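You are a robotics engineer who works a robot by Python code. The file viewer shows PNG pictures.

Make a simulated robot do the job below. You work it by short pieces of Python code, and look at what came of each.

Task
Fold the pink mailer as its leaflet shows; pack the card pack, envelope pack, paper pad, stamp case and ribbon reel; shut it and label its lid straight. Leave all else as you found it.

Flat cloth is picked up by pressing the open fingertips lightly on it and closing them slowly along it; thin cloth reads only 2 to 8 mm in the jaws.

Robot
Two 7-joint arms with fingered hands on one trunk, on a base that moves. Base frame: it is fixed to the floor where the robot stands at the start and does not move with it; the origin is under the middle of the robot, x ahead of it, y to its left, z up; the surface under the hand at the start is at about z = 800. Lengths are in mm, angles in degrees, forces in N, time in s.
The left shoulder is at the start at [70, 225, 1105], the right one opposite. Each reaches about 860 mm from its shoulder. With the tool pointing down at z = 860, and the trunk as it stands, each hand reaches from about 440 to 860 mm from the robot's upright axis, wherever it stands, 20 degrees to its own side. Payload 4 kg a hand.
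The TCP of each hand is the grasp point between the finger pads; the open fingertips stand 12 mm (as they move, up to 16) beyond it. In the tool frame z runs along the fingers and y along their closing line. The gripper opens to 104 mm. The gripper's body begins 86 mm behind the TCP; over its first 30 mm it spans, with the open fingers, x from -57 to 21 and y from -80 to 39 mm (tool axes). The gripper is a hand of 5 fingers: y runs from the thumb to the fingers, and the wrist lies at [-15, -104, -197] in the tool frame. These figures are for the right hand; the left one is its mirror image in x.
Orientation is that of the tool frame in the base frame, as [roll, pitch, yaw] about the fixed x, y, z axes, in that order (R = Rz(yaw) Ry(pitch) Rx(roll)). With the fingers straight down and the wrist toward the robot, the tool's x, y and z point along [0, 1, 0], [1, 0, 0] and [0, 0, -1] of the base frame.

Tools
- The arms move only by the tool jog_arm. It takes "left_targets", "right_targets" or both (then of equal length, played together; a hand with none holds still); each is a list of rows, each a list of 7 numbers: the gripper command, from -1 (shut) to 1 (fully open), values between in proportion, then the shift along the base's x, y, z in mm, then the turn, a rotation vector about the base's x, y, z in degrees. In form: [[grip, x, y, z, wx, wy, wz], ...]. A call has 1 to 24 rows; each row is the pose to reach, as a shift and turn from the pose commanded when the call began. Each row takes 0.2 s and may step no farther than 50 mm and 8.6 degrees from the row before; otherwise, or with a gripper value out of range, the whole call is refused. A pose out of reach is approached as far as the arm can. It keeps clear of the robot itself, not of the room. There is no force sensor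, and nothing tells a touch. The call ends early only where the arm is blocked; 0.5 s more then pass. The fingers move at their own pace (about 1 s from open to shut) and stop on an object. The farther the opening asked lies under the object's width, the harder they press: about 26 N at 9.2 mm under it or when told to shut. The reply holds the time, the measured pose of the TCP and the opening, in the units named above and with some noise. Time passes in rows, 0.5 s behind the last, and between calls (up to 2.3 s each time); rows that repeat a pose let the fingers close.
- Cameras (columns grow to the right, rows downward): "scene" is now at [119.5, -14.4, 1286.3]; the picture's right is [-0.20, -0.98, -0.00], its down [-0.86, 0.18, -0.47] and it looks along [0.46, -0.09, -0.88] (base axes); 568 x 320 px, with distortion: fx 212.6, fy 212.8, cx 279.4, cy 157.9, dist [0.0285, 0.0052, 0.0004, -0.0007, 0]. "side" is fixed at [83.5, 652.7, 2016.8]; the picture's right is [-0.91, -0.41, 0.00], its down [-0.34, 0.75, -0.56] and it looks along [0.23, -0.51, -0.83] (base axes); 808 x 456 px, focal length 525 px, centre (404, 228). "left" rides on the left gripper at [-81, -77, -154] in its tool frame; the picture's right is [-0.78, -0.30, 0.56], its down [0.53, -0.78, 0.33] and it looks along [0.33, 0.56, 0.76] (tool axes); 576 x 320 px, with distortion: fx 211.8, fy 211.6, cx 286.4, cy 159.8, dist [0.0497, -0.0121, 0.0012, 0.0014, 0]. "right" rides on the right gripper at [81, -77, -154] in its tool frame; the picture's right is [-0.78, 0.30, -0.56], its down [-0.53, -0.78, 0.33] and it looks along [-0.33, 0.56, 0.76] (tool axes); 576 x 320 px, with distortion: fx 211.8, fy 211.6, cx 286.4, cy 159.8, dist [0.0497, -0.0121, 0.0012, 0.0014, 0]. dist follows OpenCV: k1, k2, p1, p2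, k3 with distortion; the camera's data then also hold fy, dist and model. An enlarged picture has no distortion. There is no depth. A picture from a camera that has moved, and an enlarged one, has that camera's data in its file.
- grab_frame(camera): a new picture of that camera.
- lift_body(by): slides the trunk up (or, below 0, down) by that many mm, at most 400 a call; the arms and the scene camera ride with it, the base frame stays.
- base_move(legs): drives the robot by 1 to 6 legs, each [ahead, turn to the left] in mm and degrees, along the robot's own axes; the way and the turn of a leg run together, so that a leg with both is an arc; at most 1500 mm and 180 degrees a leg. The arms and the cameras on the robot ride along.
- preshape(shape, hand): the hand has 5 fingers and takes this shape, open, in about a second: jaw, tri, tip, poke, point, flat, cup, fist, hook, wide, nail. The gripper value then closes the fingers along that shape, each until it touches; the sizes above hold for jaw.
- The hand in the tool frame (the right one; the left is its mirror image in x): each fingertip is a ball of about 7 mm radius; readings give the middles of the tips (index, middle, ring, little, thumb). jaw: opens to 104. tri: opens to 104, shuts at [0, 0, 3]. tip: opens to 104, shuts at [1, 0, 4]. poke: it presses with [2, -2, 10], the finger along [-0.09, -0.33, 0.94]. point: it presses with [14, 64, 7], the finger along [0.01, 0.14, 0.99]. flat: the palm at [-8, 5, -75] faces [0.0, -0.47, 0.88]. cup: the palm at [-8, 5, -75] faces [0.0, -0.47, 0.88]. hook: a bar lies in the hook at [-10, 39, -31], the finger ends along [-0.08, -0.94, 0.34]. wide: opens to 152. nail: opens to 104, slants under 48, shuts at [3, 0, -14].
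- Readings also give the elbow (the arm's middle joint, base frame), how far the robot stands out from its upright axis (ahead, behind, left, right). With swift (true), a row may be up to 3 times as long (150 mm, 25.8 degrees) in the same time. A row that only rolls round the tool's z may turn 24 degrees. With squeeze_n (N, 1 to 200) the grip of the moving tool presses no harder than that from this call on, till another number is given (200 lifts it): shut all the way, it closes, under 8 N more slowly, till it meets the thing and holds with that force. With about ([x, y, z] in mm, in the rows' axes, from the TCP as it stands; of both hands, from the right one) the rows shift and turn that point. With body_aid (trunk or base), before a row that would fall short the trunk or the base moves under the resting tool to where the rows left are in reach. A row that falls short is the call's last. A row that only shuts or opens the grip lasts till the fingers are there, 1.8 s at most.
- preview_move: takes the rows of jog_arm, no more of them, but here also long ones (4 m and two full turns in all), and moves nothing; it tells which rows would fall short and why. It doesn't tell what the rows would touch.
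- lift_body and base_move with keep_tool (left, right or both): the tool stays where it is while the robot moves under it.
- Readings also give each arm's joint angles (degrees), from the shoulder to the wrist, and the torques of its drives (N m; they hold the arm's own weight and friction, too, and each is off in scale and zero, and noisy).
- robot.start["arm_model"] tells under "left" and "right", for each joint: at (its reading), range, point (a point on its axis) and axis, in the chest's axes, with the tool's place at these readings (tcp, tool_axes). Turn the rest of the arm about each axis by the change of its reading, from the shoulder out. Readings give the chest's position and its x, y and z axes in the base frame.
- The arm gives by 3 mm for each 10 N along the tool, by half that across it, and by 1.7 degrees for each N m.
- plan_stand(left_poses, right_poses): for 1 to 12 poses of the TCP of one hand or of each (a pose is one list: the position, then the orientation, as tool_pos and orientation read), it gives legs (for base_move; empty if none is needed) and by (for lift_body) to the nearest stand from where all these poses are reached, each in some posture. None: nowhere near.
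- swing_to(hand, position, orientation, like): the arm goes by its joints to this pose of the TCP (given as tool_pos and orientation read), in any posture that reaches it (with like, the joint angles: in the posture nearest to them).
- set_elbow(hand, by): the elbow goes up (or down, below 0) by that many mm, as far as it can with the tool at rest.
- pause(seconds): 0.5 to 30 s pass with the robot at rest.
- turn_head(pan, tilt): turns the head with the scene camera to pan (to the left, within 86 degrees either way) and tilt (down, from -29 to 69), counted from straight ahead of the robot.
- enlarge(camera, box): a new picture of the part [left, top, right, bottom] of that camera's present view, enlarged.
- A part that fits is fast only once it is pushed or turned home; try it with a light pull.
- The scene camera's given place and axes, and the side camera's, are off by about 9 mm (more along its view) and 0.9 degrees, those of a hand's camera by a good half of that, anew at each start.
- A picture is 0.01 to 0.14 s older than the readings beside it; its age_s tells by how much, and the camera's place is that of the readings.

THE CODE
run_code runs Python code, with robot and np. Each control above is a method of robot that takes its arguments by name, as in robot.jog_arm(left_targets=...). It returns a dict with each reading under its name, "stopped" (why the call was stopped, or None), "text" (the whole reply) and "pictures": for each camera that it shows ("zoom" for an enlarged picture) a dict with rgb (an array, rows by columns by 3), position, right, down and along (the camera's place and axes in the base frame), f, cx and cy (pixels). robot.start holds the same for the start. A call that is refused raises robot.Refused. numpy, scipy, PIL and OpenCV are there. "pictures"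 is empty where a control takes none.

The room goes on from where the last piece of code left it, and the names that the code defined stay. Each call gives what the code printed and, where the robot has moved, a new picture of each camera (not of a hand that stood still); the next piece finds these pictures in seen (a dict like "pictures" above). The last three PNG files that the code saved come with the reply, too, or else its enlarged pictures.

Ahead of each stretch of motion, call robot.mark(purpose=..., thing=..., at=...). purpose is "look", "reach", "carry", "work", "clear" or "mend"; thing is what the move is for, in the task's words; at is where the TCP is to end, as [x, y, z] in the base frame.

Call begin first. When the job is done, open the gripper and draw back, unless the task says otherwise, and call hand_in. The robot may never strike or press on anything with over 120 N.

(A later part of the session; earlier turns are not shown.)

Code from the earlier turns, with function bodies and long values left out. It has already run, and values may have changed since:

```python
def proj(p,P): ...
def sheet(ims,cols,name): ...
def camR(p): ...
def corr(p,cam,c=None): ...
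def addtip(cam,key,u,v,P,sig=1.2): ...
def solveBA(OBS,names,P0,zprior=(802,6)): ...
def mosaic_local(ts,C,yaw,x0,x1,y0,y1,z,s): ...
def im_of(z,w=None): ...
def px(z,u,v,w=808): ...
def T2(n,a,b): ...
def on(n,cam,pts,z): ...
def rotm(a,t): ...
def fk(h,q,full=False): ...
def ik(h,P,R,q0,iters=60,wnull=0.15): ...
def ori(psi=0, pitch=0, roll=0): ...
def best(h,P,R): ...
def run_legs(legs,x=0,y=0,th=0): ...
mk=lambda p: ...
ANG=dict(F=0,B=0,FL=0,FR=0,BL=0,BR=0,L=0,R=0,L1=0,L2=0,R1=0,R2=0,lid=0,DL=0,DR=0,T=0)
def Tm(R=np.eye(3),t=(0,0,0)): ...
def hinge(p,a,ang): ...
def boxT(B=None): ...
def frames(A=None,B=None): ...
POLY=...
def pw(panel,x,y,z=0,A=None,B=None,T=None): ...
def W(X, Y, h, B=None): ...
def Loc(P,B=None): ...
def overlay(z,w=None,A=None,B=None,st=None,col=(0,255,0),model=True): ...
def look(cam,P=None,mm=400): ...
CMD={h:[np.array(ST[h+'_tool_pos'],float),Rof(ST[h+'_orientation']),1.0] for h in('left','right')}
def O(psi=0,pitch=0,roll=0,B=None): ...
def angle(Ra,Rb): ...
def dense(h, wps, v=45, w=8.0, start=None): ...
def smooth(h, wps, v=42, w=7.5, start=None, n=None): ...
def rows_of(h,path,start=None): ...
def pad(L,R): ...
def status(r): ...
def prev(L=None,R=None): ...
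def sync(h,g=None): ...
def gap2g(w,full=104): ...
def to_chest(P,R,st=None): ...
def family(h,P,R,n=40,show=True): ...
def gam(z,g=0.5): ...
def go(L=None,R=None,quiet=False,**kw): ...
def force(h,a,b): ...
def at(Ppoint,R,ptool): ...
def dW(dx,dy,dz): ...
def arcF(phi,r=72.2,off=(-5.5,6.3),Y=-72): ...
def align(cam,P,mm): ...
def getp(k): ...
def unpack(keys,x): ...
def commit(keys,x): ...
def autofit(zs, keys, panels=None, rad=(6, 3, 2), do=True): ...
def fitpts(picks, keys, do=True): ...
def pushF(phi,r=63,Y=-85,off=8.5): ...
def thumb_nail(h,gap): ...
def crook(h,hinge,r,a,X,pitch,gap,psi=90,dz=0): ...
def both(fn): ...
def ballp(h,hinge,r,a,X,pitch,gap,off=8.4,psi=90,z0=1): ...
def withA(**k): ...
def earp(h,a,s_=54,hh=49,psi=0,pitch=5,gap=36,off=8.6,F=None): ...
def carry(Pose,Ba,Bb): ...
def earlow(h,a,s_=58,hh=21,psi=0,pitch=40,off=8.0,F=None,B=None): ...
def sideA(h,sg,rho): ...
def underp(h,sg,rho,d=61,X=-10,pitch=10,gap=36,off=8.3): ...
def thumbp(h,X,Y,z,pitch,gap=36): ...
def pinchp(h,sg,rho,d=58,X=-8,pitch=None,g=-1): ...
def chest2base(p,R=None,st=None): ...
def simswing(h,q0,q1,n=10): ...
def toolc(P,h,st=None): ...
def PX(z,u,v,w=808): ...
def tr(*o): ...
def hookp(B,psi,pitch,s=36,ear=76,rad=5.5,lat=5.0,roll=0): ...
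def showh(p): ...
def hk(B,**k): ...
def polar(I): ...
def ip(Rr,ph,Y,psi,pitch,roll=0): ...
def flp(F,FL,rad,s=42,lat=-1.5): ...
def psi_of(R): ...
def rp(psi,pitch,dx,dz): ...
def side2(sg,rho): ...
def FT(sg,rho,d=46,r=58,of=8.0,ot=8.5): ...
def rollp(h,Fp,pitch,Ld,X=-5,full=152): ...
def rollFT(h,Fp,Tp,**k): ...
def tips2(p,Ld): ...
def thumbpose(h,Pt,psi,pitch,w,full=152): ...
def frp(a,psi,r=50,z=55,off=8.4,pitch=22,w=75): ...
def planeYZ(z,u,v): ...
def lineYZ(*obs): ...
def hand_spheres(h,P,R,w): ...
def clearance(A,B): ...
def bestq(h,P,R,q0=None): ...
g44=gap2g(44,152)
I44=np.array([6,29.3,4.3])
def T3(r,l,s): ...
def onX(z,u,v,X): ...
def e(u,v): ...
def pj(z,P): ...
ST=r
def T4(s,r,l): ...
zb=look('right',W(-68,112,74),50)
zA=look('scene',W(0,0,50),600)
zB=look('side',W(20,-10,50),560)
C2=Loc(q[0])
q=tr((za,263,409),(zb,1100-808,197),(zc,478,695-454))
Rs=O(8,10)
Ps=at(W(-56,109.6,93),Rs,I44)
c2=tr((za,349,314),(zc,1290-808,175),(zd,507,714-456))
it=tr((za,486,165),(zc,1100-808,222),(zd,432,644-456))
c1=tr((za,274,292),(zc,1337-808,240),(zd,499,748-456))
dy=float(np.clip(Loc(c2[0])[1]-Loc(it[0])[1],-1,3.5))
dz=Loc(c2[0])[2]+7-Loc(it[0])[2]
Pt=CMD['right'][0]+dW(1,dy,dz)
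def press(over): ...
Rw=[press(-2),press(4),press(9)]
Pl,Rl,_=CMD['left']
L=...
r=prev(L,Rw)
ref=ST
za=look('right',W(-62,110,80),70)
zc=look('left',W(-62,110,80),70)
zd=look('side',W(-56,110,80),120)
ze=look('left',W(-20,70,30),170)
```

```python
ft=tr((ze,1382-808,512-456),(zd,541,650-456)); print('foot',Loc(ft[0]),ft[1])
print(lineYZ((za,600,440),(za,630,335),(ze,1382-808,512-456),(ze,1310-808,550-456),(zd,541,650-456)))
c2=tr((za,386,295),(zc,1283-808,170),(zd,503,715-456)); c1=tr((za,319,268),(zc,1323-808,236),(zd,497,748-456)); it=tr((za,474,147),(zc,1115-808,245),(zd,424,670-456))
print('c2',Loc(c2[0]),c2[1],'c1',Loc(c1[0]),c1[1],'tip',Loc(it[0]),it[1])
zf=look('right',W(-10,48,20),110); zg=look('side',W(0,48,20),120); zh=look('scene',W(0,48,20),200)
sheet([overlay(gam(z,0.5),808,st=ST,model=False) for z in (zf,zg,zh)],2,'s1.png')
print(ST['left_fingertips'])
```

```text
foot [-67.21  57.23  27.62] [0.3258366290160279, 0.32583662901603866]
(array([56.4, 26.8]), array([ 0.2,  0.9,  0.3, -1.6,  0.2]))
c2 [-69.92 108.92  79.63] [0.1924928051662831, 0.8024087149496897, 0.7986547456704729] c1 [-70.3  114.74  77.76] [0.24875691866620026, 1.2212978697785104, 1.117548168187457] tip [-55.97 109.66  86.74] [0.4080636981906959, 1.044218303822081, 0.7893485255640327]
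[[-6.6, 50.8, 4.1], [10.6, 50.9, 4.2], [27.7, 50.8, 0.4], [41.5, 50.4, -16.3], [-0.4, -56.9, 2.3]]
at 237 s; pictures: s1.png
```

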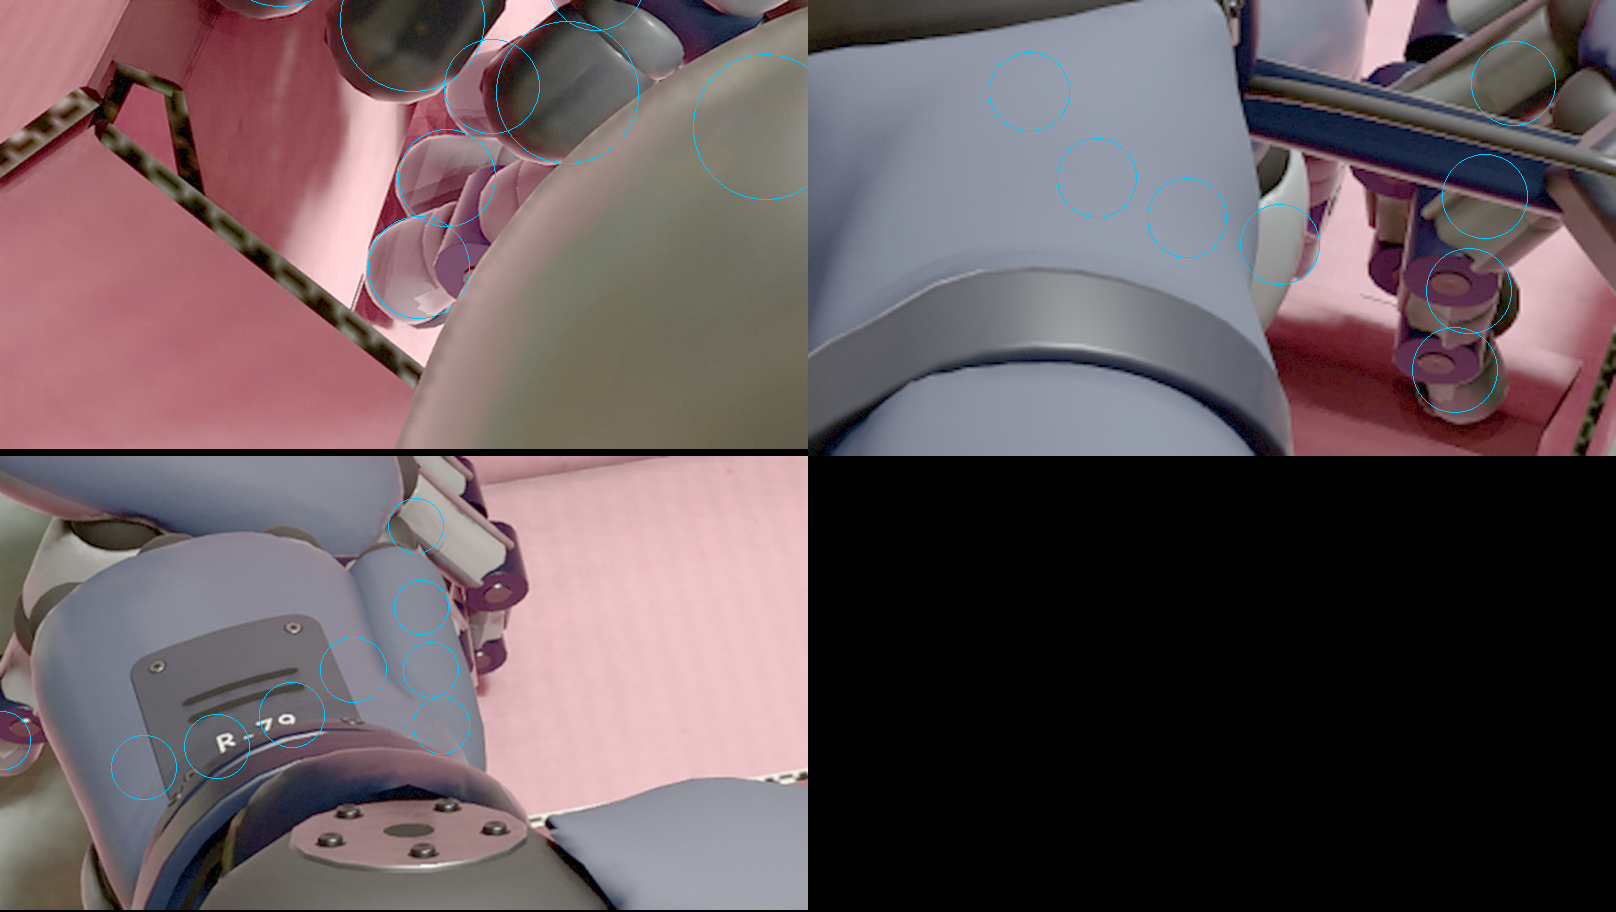

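```python
g88=CMD['left'][2]; FL_=np.array([2.0,50.9,4.15])
def lf(Y,h,pitch,X=-6): 
    R=O(-90,pitch); return [at(W(X+2,Y,h),R,FL_),R,g88]
L=[lf(45,21,-11),lf(50.5,23.5,-12),lf(50.5,24.5,-12),lf(49.5,25.5,-12),lf(48.5,27,-12),lf(47,29,-12),lf(45.5,31,-11)]
Rw=[press(9),press(9),press(13),press(18),press(23),press(27),press(30)]
for a_,b_ in zip(L,Rw): print(clearance(hand_spheres('left',a_[0],a_[1],88),hand_spheres('right',Pt+dW(0,0,-4),Rs,44)))
r=prev(L,Rw)
robot.mark(purpose='work',thing='pink mailer left inner wall',at=Rw[-1][0].tolist())
go(L,Rw); print(force('right',ref,ST))
za=look('right',W(-62,110,78),70); zc=look('left',W(-62,110,78),70); zd=look('side',W(-56,100,70),120); ze=look('right',W(-20,60,35),130)
sheet([im_of(gam(z,0.5),808) for z in (za,zc,zd)]+[overlay(gam(ze,0.5),808,st=ST,model=False)],2,'s1.png')
```

```text
(np.float64(7.5), 65, 53)
(np.float64(11.2), 65, 53)
(np.float64(11.6), 65, 53)
(np.float64(11.3), 65, 53)
(np.float64(11.2), 65, 53)
(np.float64(11.0), 65, 53)
(np.float64(12.6), 65, 53)
every row is in reach
left fingertips at the last pose, as now bent (base frame): [[331.0, -193.0, 832.0], [348.0, -192.0, 832.0], [364.0, -191.0, 835.0], [381.0, -193.0, 851.0], [329.0, -88.0, 853.0]]
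right fingertips at the last pose, as now bent (base frame): [[284.0, -136.0, 860.0], [287.0, -152.0, 860.0], [291.0, -168.0, 864.0], [293.0, -183.0, 876.0], [228.0, -154.0, 851.0]]
left loc [-7.1 94.3 44.9] err [-1.1 -0.4  0.1] dang 0.6 gap 86.8 wide q [63, 38, -78, 100, 78, -65, -22] elb [-110.  448.  274.]
   index [-13.5  45.2  31. ] middle [ 3.7 45.2 31.1] thumb [ -7.  146.   51.9]
right loc [-85.3  99.3  83.6] err [-1.8  2.6 25.2] dang 4.2 gap 40.9 wide q [54, 14, -89, 122, 5, -93, 79] elb [-222. -247.  194.]
   index [-57.1 109.6  86.1] middle [-55.   92.7  86.9] thumb [-114.    95.    73.4]
t 239.6 chest [-159.8, -182.0, 1189.3] stopped None
(array([-4.34, -1.75, 41.97]), array([-13.73,   6.78, -12.18, -10.01,   5.28,  -1.52,  -0.45]))
at 240 s; pictures: scene, right, left, side, s1.png
```

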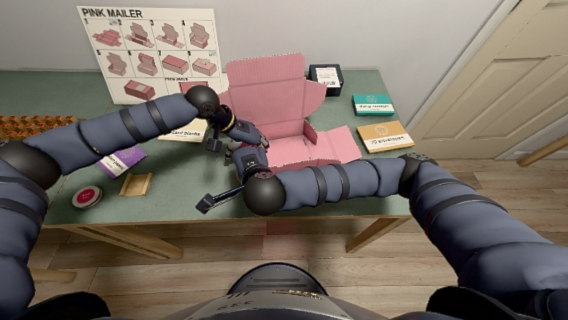

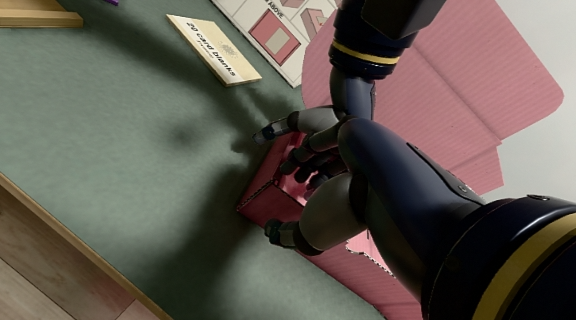

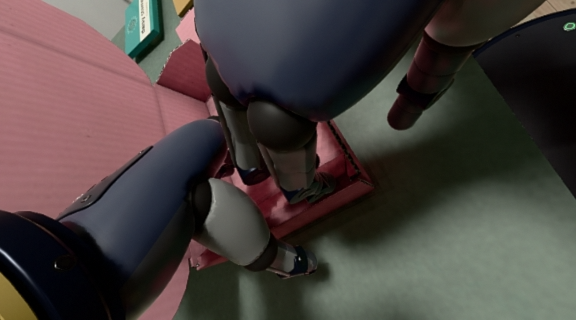

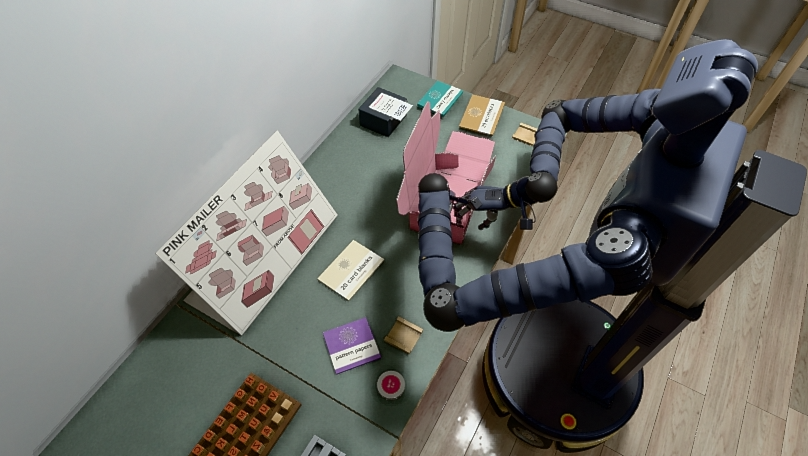

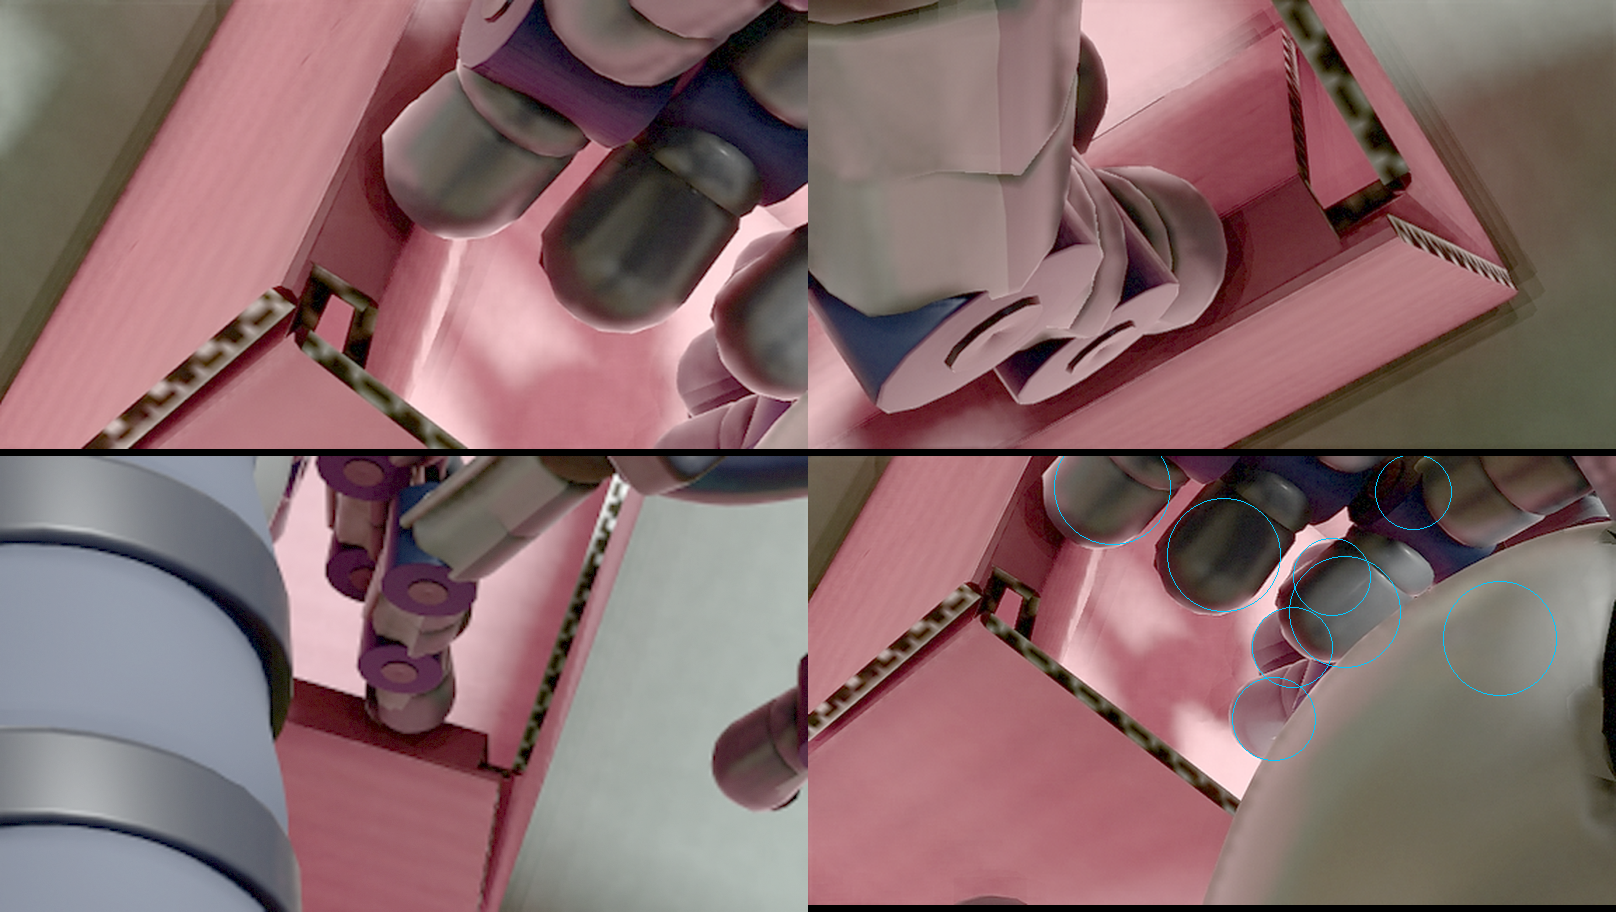

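```python
c2=tr((za,376,301),(zc,1305-808,178),(zd,486,735-456)); c1=tr((za,313,262),(zc,1340-808,247),(zd,478,762-456)); it=tr((za,460,163),(zc,1145-808,247),(zd,411,690-456))
print('c2',Loc(c2[0]),c2[1],'c1',Loc(c1[0]),c1[1],'tip',Loc(it[0]),it[1])
print('foot',onX(zc,1283-808,32,-67.0),lineYZ((zc,1283-808,32),(zc,1215-808,72),(za,385,385),(za,420,250)))
print('wall',Loc(tr((za,280,287),(zc,1392-808,222),(zd,498,783-456))[0]))
```

```text
c2 [-70.53 109.59  78.02] [0.47782736083546645, 0.3248794462666968, 0.5387591571251312] c1 [-70.6  115.73  77.82] [0.9189738899071168, 0.8644223048943666, 1.0834031114943745] tip [-57.13 109.52  84.25] [0.6736074707340387, 0.227226885067945, 0.5696084415397482]
foot [-67.   77.   12.4] (array([ 53.8, -60.4]), array([-0. , -0.3, -1.5,  1.8]))
wall [-74.66 116.74  76.44]
at 240 s; pictures: none, as the robot has not moved
```

```python
def edgeball(al,c2=(109.2,79.3),pre=4.8,pitch=-12):
    be=np.radians(-pitch); a=np.radians(al); u=np.array([-np.sin(a),-np.cos(a)])
    b=np.array(c2)+(74.4-pre)*u+7.4*np.array([-np.cos(be),-np.sin(be)])+np.array([0,-1.5])
    return lf(b[0],b[1],pitch)
L=[lf(43,26,-12),lf(43,22,-12),lf(43,20,-12),lf(47,21.5,-12),edgeball(44.5,pre=2.5),edgeball(45)]
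Rw=[press(22),press(14),press(9),press(9),press(9),press(10)]
for p in L: print(np.round(Loc(p[0]+p[1]@FL_),1))
L2=[edgeball(a,c2=(109.3,c),pitch=p) for a,c,p in [(50,79.2,-12),(57,79,-11),(65,78.6,-9),(73,78.3,-7),(81,78,-5),(87,78,-4)]]
Rw2=[press(o) for o in (12,15,19,22,25,26)]
for p in L2: print(np.round(Loc(p[0]+p[1]@FL_),1),clearance(hand_spheres('left',p[0],p[1],88),hand_spheres('right',Pt+dW(0,0,-4),Rs,44)))
r=prev(L+L2,Rw+Rw2)
robot.mark(purpose='mend',thing='pink mailer left inner wall',at=L2[-1][0].tolist())
go(L+L2,Rw+Rw2); print(force('right',ref,ST))
za=look('right',W(-62,110,78),70); zc=look('left',W(-62,100,78),110); zd=look('side',W(-50,80,70),160); ze=look('right',W(-20,60,70),150)
sheet([im_of(gam(z,0.5),808) for z in (za,zc,zd)]+[overlay(gam(ze,0.5),808,st=ST,model=False)],2,'s1.png')
```

```text
[-4. 43. 26.]
[-4. 43. 22.]
[-4. 43. 20.]
[-4.  47.  21.5]
[-4.  51.6 25. ]
[-4.  52.7 27. ]
[-4.  48.7 31.4] (np.float64(13.0), 52, 27)
[-4.  43.7 38.2] (np.float64(12.3), 52, 27)
[-4.  38.9 46.5] (np.float64(12.9), 52, 27)
[-4.  35.4 55.5] (np.float64(14.9), 52, 27)
[-4.  33.2 65. ] (np.float64(17.0), 7, 27)
[-4.  32.4 72.3] (np.float64(18.4), 6, 27)
every row is in reach
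left fingertips at the last pose, as now bent (base frame): [[333.0, -206.0, 873.0], [350.0, -205.0, 873.0], [366.0, -205.0, 877.0], [382.0, -203.0, 893.0], [330.0, -103.0, 881.0]]
right fingertips at the last pose, as now bent (base frame): [[284.0, -135.0, 863.0], [287.0, -151.0, 864.0], [291.0, -168.0, 868.0], [293.0, -183.0, 880.0], [228.0, -153.0, 855.0]]
left loc [-4.8 83.  79.4] err [ 1.2  0.1 -0.6] dang 0.4 gap 86.8 wide q [64, 41, -75, 103, 83, -61, -23] elb [-114.  456.  280.]
   index [-11.3  32.6  71.7] middle [ 5.9 32.5 71.7] thumb [ -4.8 135.2  79.9]
right loc [-85.3 102.5  83.1] err [-1.8  5.2 20.7] dang 3.5 gap 44.4 wide q [54, 14, -88, 122, 6, -94, 78] elb [-222. -242.  194.]
   index [-56.4 112.9  86.3] middle [-55.   96.   86.1] thumb [-114.1   98.1   73.2]
t 242.5 chest [-158.6, -182.3, 1187.6] stopped None
(array([-3.56,  1.63, 35.87]), array([-11.73,   7.25, -10.49,  -9.06,   4.35,  -2.06,  -0.4 ]))
at 242 s; pictures: scene, right, left, side, s1.png
```

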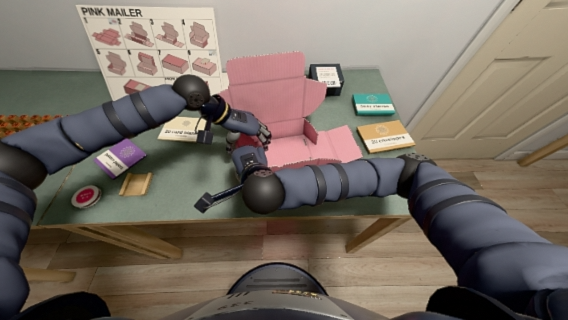

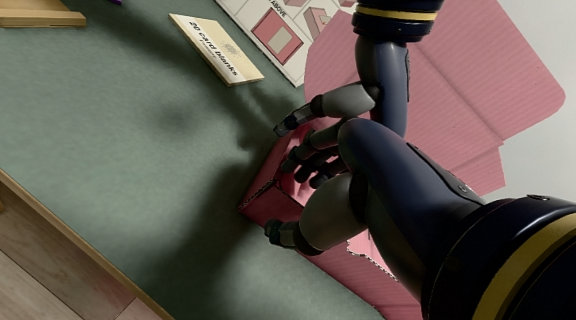

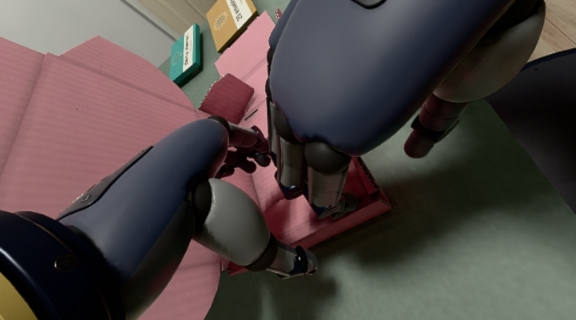

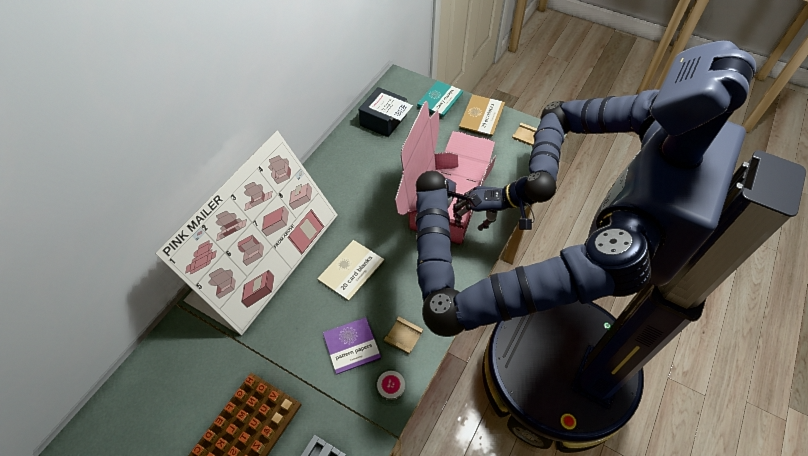

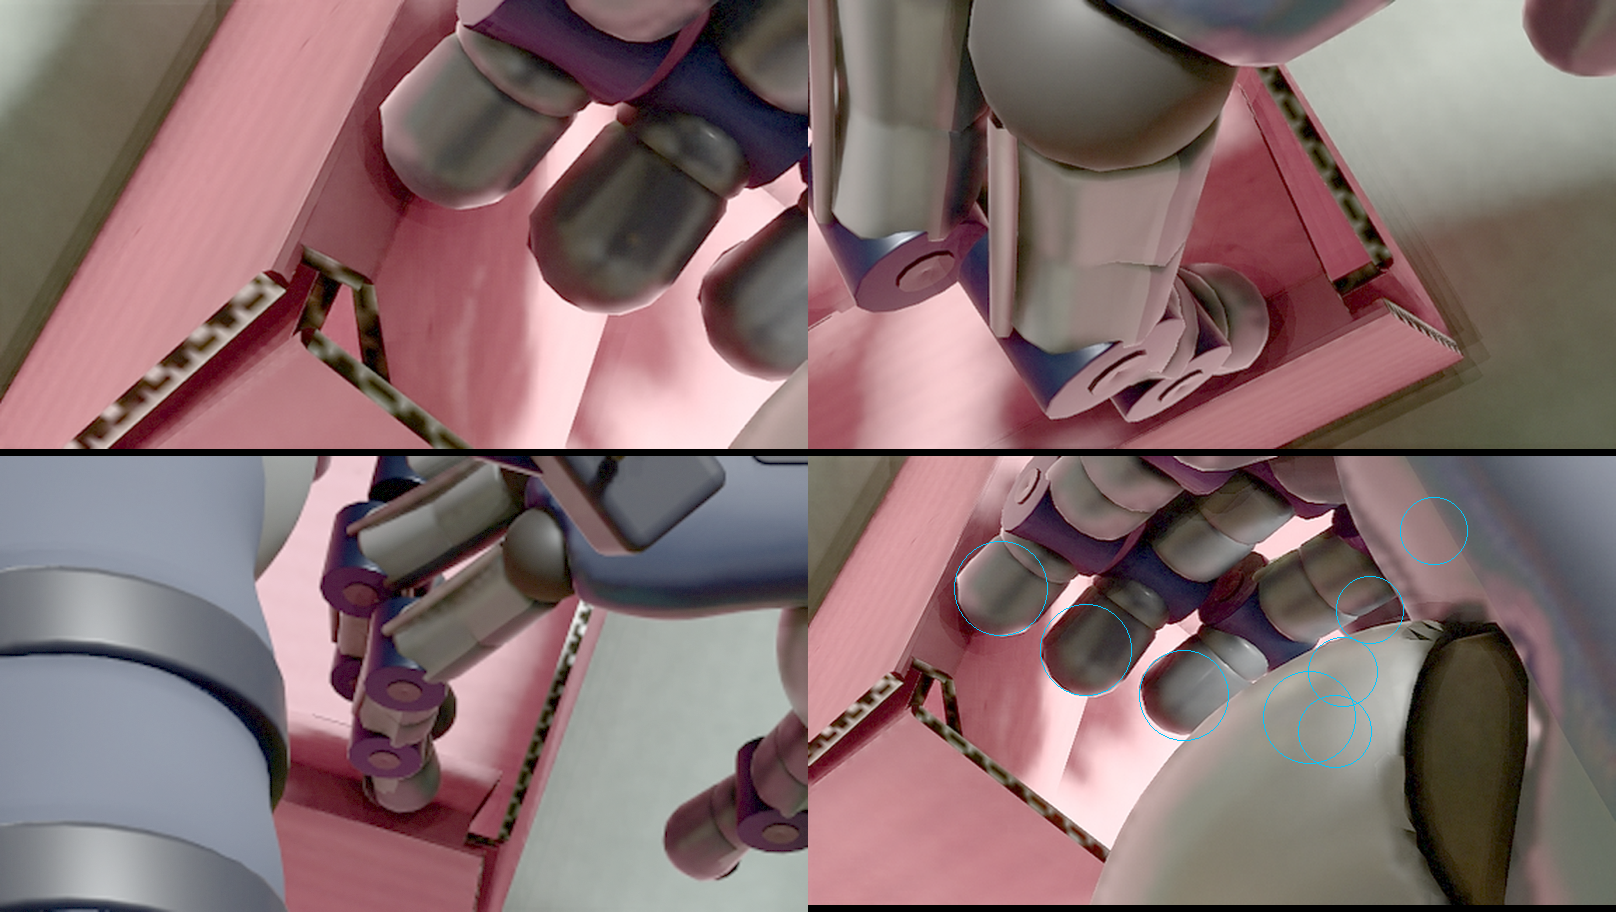

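```python
import inspect
zs=look('scene',W(0,20,30),480); zd=look('side',W(0,60,60),520); zl=look('left',W(0,80,30),260); zr=look('right',W(-20,90,50),260)
sheet([gam(overlay(z,808,model=False)) if False else overlay(z,808,st=ST,model=False) for z in (zs,zd,zl,zr)],2,'a.png')
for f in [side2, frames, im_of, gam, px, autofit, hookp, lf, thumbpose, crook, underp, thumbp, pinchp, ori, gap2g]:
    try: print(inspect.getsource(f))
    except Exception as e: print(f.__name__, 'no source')
print(POLY)
print({k:v for k,v in ST.items() if k not in ('pictures','text')})
```

```text
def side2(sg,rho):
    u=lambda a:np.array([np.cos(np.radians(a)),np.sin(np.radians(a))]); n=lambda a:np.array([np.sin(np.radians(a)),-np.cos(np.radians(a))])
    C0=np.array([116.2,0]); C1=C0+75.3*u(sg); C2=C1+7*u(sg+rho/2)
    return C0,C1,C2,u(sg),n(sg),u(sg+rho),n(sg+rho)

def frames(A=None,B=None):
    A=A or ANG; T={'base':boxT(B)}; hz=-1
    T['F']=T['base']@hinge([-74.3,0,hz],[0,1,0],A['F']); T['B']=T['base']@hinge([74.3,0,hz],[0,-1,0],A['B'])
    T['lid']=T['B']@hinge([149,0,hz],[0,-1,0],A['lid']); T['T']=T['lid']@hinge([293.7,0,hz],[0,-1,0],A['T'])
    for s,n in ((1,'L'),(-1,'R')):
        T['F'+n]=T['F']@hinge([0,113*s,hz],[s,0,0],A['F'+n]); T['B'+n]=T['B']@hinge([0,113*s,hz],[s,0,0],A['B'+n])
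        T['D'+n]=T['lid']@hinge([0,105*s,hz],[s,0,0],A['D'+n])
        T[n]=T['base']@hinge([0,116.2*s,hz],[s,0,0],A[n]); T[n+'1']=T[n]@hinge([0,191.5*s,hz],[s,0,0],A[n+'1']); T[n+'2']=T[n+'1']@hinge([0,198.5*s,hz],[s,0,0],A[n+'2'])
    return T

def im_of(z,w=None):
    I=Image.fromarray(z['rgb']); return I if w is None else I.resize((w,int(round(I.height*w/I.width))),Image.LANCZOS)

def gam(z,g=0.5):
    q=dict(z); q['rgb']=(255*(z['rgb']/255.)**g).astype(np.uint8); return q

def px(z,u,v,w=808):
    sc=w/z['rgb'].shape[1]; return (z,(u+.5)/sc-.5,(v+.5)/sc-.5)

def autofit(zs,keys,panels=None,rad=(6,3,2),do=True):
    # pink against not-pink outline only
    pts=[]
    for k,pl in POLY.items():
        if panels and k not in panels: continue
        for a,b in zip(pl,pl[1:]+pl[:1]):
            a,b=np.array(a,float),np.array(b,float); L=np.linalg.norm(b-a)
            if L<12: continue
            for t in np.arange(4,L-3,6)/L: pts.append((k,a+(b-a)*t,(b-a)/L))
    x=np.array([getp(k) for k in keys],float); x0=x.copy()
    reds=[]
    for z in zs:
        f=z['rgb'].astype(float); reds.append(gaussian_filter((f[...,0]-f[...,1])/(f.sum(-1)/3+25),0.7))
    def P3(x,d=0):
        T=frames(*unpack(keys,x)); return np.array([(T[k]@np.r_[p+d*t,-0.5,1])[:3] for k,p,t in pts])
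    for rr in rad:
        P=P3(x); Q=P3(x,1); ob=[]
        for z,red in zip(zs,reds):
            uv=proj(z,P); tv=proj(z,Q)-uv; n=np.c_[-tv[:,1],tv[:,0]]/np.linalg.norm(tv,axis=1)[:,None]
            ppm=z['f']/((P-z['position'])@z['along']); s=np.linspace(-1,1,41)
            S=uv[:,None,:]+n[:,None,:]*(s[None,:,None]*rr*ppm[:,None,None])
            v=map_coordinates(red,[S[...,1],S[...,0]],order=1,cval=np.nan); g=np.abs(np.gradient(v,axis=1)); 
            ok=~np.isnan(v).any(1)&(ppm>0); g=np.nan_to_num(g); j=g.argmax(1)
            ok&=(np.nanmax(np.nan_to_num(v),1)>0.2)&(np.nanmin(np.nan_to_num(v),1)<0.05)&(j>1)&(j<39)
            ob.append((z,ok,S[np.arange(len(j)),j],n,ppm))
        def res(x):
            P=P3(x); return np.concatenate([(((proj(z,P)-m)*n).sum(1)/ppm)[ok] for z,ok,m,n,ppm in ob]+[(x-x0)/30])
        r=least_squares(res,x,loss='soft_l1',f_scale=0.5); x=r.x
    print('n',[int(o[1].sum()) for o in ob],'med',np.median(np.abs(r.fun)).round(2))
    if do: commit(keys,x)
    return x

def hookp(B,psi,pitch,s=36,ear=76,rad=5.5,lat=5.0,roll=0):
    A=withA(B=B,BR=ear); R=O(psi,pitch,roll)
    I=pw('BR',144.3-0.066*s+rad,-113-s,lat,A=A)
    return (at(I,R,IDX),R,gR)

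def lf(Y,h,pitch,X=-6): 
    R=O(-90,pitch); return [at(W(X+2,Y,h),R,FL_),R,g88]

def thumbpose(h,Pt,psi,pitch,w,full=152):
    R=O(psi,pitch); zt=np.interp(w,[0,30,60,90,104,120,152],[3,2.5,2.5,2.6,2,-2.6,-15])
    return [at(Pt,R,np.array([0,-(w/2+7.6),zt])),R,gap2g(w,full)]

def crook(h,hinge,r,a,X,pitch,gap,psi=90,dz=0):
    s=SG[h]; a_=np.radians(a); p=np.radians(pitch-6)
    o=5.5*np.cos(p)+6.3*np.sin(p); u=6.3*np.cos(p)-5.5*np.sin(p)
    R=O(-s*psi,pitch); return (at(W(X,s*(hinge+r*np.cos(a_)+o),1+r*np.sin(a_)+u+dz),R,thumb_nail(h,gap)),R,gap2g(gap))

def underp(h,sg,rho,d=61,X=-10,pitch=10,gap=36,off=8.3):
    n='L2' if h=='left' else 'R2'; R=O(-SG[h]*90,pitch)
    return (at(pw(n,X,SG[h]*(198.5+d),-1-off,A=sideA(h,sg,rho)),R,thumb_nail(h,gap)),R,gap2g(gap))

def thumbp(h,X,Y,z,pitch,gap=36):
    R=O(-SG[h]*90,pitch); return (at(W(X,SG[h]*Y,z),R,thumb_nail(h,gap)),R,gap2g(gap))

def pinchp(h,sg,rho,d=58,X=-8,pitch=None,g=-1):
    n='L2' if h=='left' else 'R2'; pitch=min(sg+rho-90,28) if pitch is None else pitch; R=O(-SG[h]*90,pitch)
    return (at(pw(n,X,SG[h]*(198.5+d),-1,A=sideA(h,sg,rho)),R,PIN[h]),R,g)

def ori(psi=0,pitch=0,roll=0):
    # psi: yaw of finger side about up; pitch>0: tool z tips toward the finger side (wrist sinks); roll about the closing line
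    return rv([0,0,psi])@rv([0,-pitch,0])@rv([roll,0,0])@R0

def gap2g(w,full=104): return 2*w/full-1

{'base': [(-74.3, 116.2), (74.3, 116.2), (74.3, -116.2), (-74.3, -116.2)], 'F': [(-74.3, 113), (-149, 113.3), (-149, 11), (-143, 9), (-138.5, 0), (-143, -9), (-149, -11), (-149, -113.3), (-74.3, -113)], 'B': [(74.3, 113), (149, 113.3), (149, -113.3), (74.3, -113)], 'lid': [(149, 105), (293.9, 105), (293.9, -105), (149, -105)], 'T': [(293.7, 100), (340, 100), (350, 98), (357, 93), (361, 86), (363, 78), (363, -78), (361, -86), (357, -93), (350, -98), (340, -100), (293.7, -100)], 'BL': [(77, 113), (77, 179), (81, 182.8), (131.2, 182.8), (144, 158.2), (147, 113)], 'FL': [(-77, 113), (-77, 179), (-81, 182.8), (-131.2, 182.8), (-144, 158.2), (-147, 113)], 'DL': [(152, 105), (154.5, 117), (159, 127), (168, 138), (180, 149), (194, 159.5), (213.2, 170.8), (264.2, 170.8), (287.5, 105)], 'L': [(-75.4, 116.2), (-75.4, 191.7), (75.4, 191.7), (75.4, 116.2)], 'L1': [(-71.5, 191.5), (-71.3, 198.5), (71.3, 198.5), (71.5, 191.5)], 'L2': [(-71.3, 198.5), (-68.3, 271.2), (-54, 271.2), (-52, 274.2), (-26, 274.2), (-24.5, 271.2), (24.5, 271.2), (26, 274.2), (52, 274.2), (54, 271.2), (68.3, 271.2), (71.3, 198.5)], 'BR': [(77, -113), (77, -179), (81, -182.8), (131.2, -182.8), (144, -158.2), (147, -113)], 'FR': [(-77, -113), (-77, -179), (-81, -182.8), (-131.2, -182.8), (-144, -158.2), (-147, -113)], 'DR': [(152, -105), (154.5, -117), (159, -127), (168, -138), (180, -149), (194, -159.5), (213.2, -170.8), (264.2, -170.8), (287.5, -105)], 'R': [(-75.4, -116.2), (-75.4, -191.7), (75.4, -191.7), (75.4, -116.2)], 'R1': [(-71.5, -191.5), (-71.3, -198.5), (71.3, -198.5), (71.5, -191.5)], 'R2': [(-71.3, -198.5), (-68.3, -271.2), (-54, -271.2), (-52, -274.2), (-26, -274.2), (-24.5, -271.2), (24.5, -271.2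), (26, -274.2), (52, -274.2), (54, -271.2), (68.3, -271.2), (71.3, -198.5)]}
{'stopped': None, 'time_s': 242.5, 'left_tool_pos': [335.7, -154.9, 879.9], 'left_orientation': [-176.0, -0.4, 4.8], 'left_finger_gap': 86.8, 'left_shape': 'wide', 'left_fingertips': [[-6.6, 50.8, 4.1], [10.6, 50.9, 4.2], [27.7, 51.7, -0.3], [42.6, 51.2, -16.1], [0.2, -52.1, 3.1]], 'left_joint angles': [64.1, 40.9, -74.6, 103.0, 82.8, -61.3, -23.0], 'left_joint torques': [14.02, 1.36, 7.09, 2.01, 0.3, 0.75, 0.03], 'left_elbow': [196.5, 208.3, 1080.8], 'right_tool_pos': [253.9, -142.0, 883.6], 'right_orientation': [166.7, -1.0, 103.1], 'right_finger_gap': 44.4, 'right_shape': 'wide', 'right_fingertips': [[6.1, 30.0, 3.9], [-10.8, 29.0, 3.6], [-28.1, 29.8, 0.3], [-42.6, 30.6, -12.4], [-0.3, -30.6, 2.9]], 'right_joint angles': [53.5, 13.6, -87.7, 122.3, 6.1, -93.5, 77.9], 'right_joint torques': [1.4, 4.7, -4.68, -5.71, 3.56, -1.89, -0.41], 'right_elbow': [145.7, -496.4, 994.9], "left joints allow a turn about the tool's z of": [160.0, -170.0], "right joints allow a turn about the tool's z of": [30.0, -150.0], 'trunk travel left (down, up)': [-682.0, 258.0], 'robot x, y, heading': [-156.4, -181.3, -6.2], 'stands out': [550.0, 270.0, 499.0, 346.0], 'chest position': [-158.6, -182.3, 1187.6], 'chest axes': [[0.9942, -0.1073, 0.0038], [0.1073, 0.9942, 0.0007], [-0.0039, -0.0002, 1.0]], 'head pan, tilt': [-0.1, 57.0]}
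at 242 s; pictures: a.png
```

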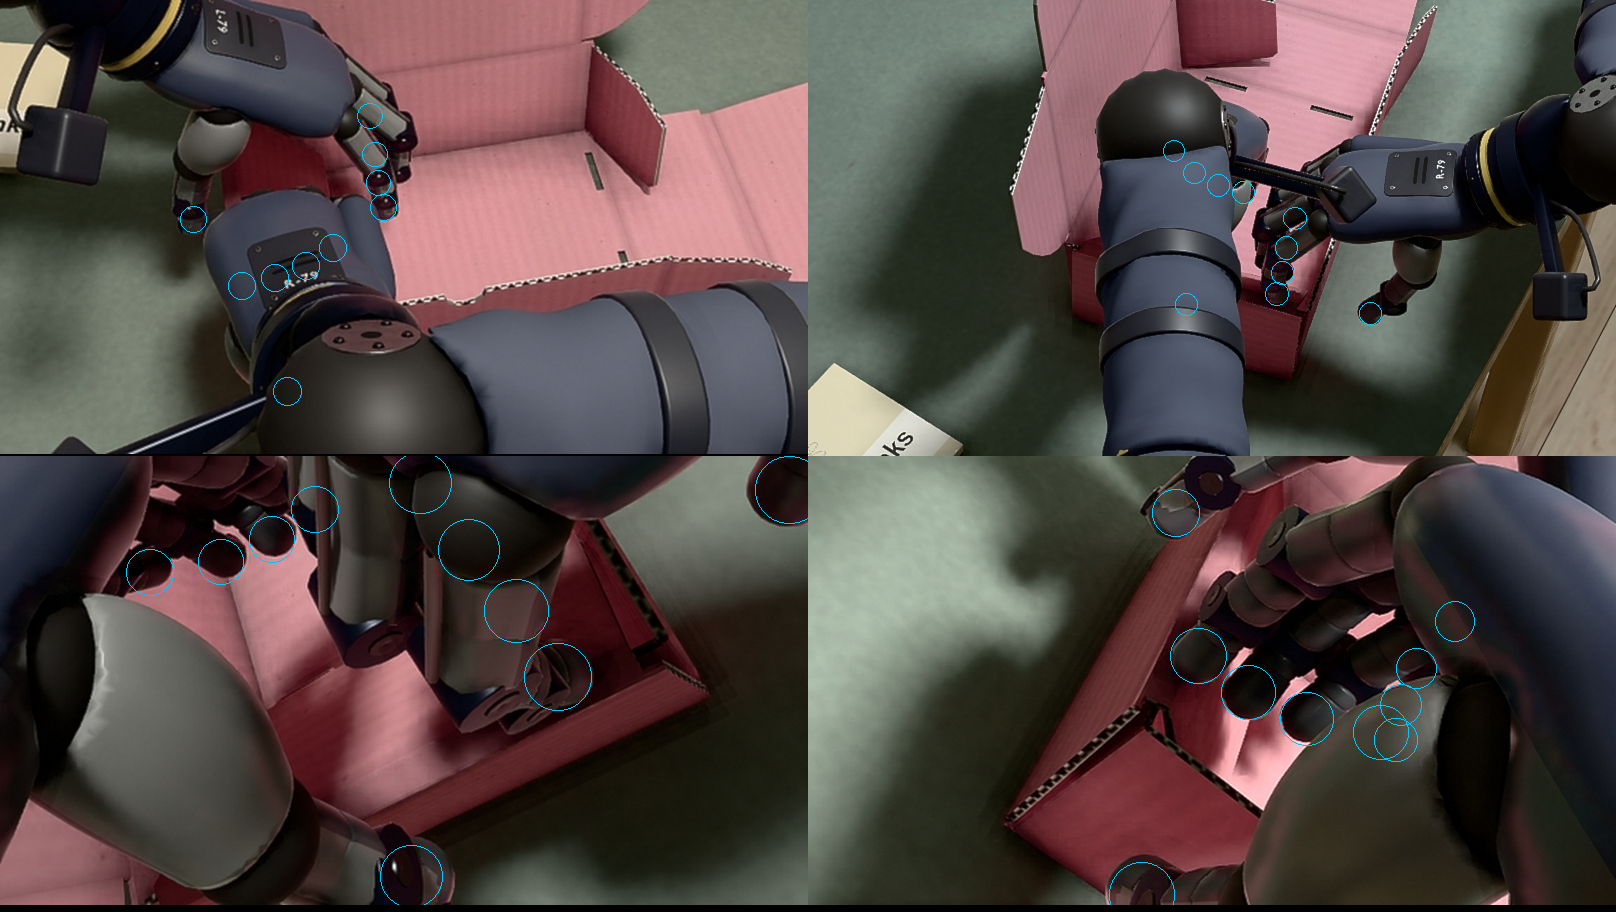

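```python
A=withA(L=87,L1=88,L2=62)
zl=look('left',W(-30,70,20),200); zr=look('right',W(-60,90,45),160); zl2=look('left',W(-65,105,60),90); zd=look('side',W(-50,90,50),160)
sheet([overlay(gam(z),808,A=A,model=m) for z in (zl,zr) for m in (False,True)]+[overlay(gam(z),808,A=A,model=False) for z in (zl2,zd)],2,'a.png')
```

```text
at 242 s; pictures: a.png
```

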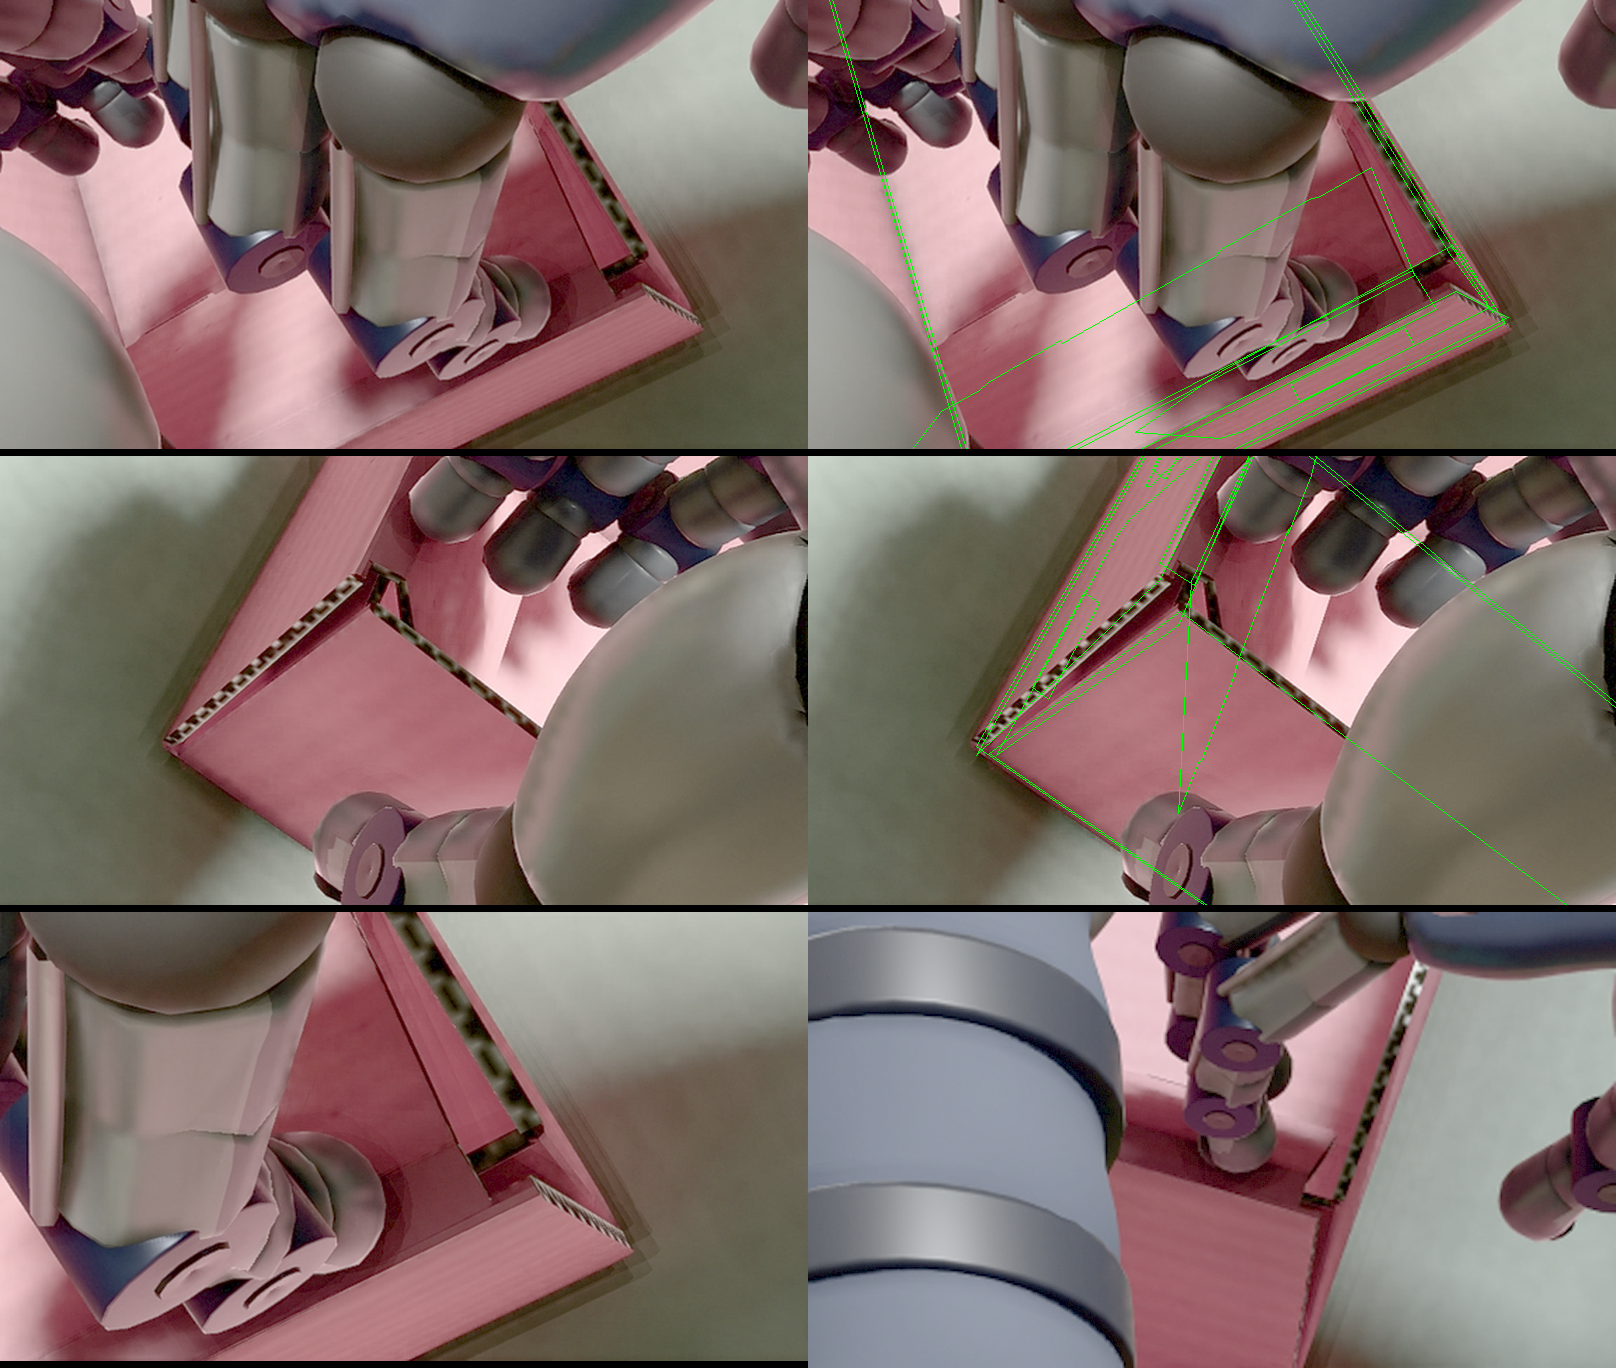

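```python
for L2 in (35,40,45,50,55,62):
    A=withA(L=87,L1=88,L2=L2)
    P=np.array([pw('L2',x,y,-1,A=A) for x,y in [(68.3,271.2),(52,274.2),(26,274.2),(-68.3,271.2)]])
    print(L2,(proj(zl,P)*808/zl['rgb'].shape[1]).round(0).tolist(), Loc(P[0]).round(1))
z1=look('left',W(40,65,25),90)
sheet([overlay(gam(z1,0.8),808,model=False),overlay(gam(z1,0.8),808,A=withA(L=87,L1=88,L2=48),model=True)],2,'a.png')
```

```text
35 [[52.0, 326.0], [96.0, 290.0], [168.0, 244.0], [482.0, 53.0]] [68.3 50.2 40.6]
40 [[68.0, 339.0], [113.0, 304.0], [185.0, 259.0], [496.0, 72.0]] [68.3 53.6 35.2]
45 [[84.0, 353.0], [129.0, 320.0], [200.0, 276.0], [511.0, 92.0]] [68.3 57.5 30.2]
50 [[98.0, 368.0], [144.0, 336.0], [216.0, 293.0], [525.0, 112.0]] [68.3 61.8 25.5]
55 [[112.0, 384.0], [158.0, 353.0], [230.0, 311.0], [540.0, 133.0]] [68.3 66.4 21.2]
62 [[131.0, 409.0], [178.0, 379.0], [250.0, 338.0], [561.0, 164.0]] [68.3 73.6 15.9]
at 242 s; pictures: a.png
```

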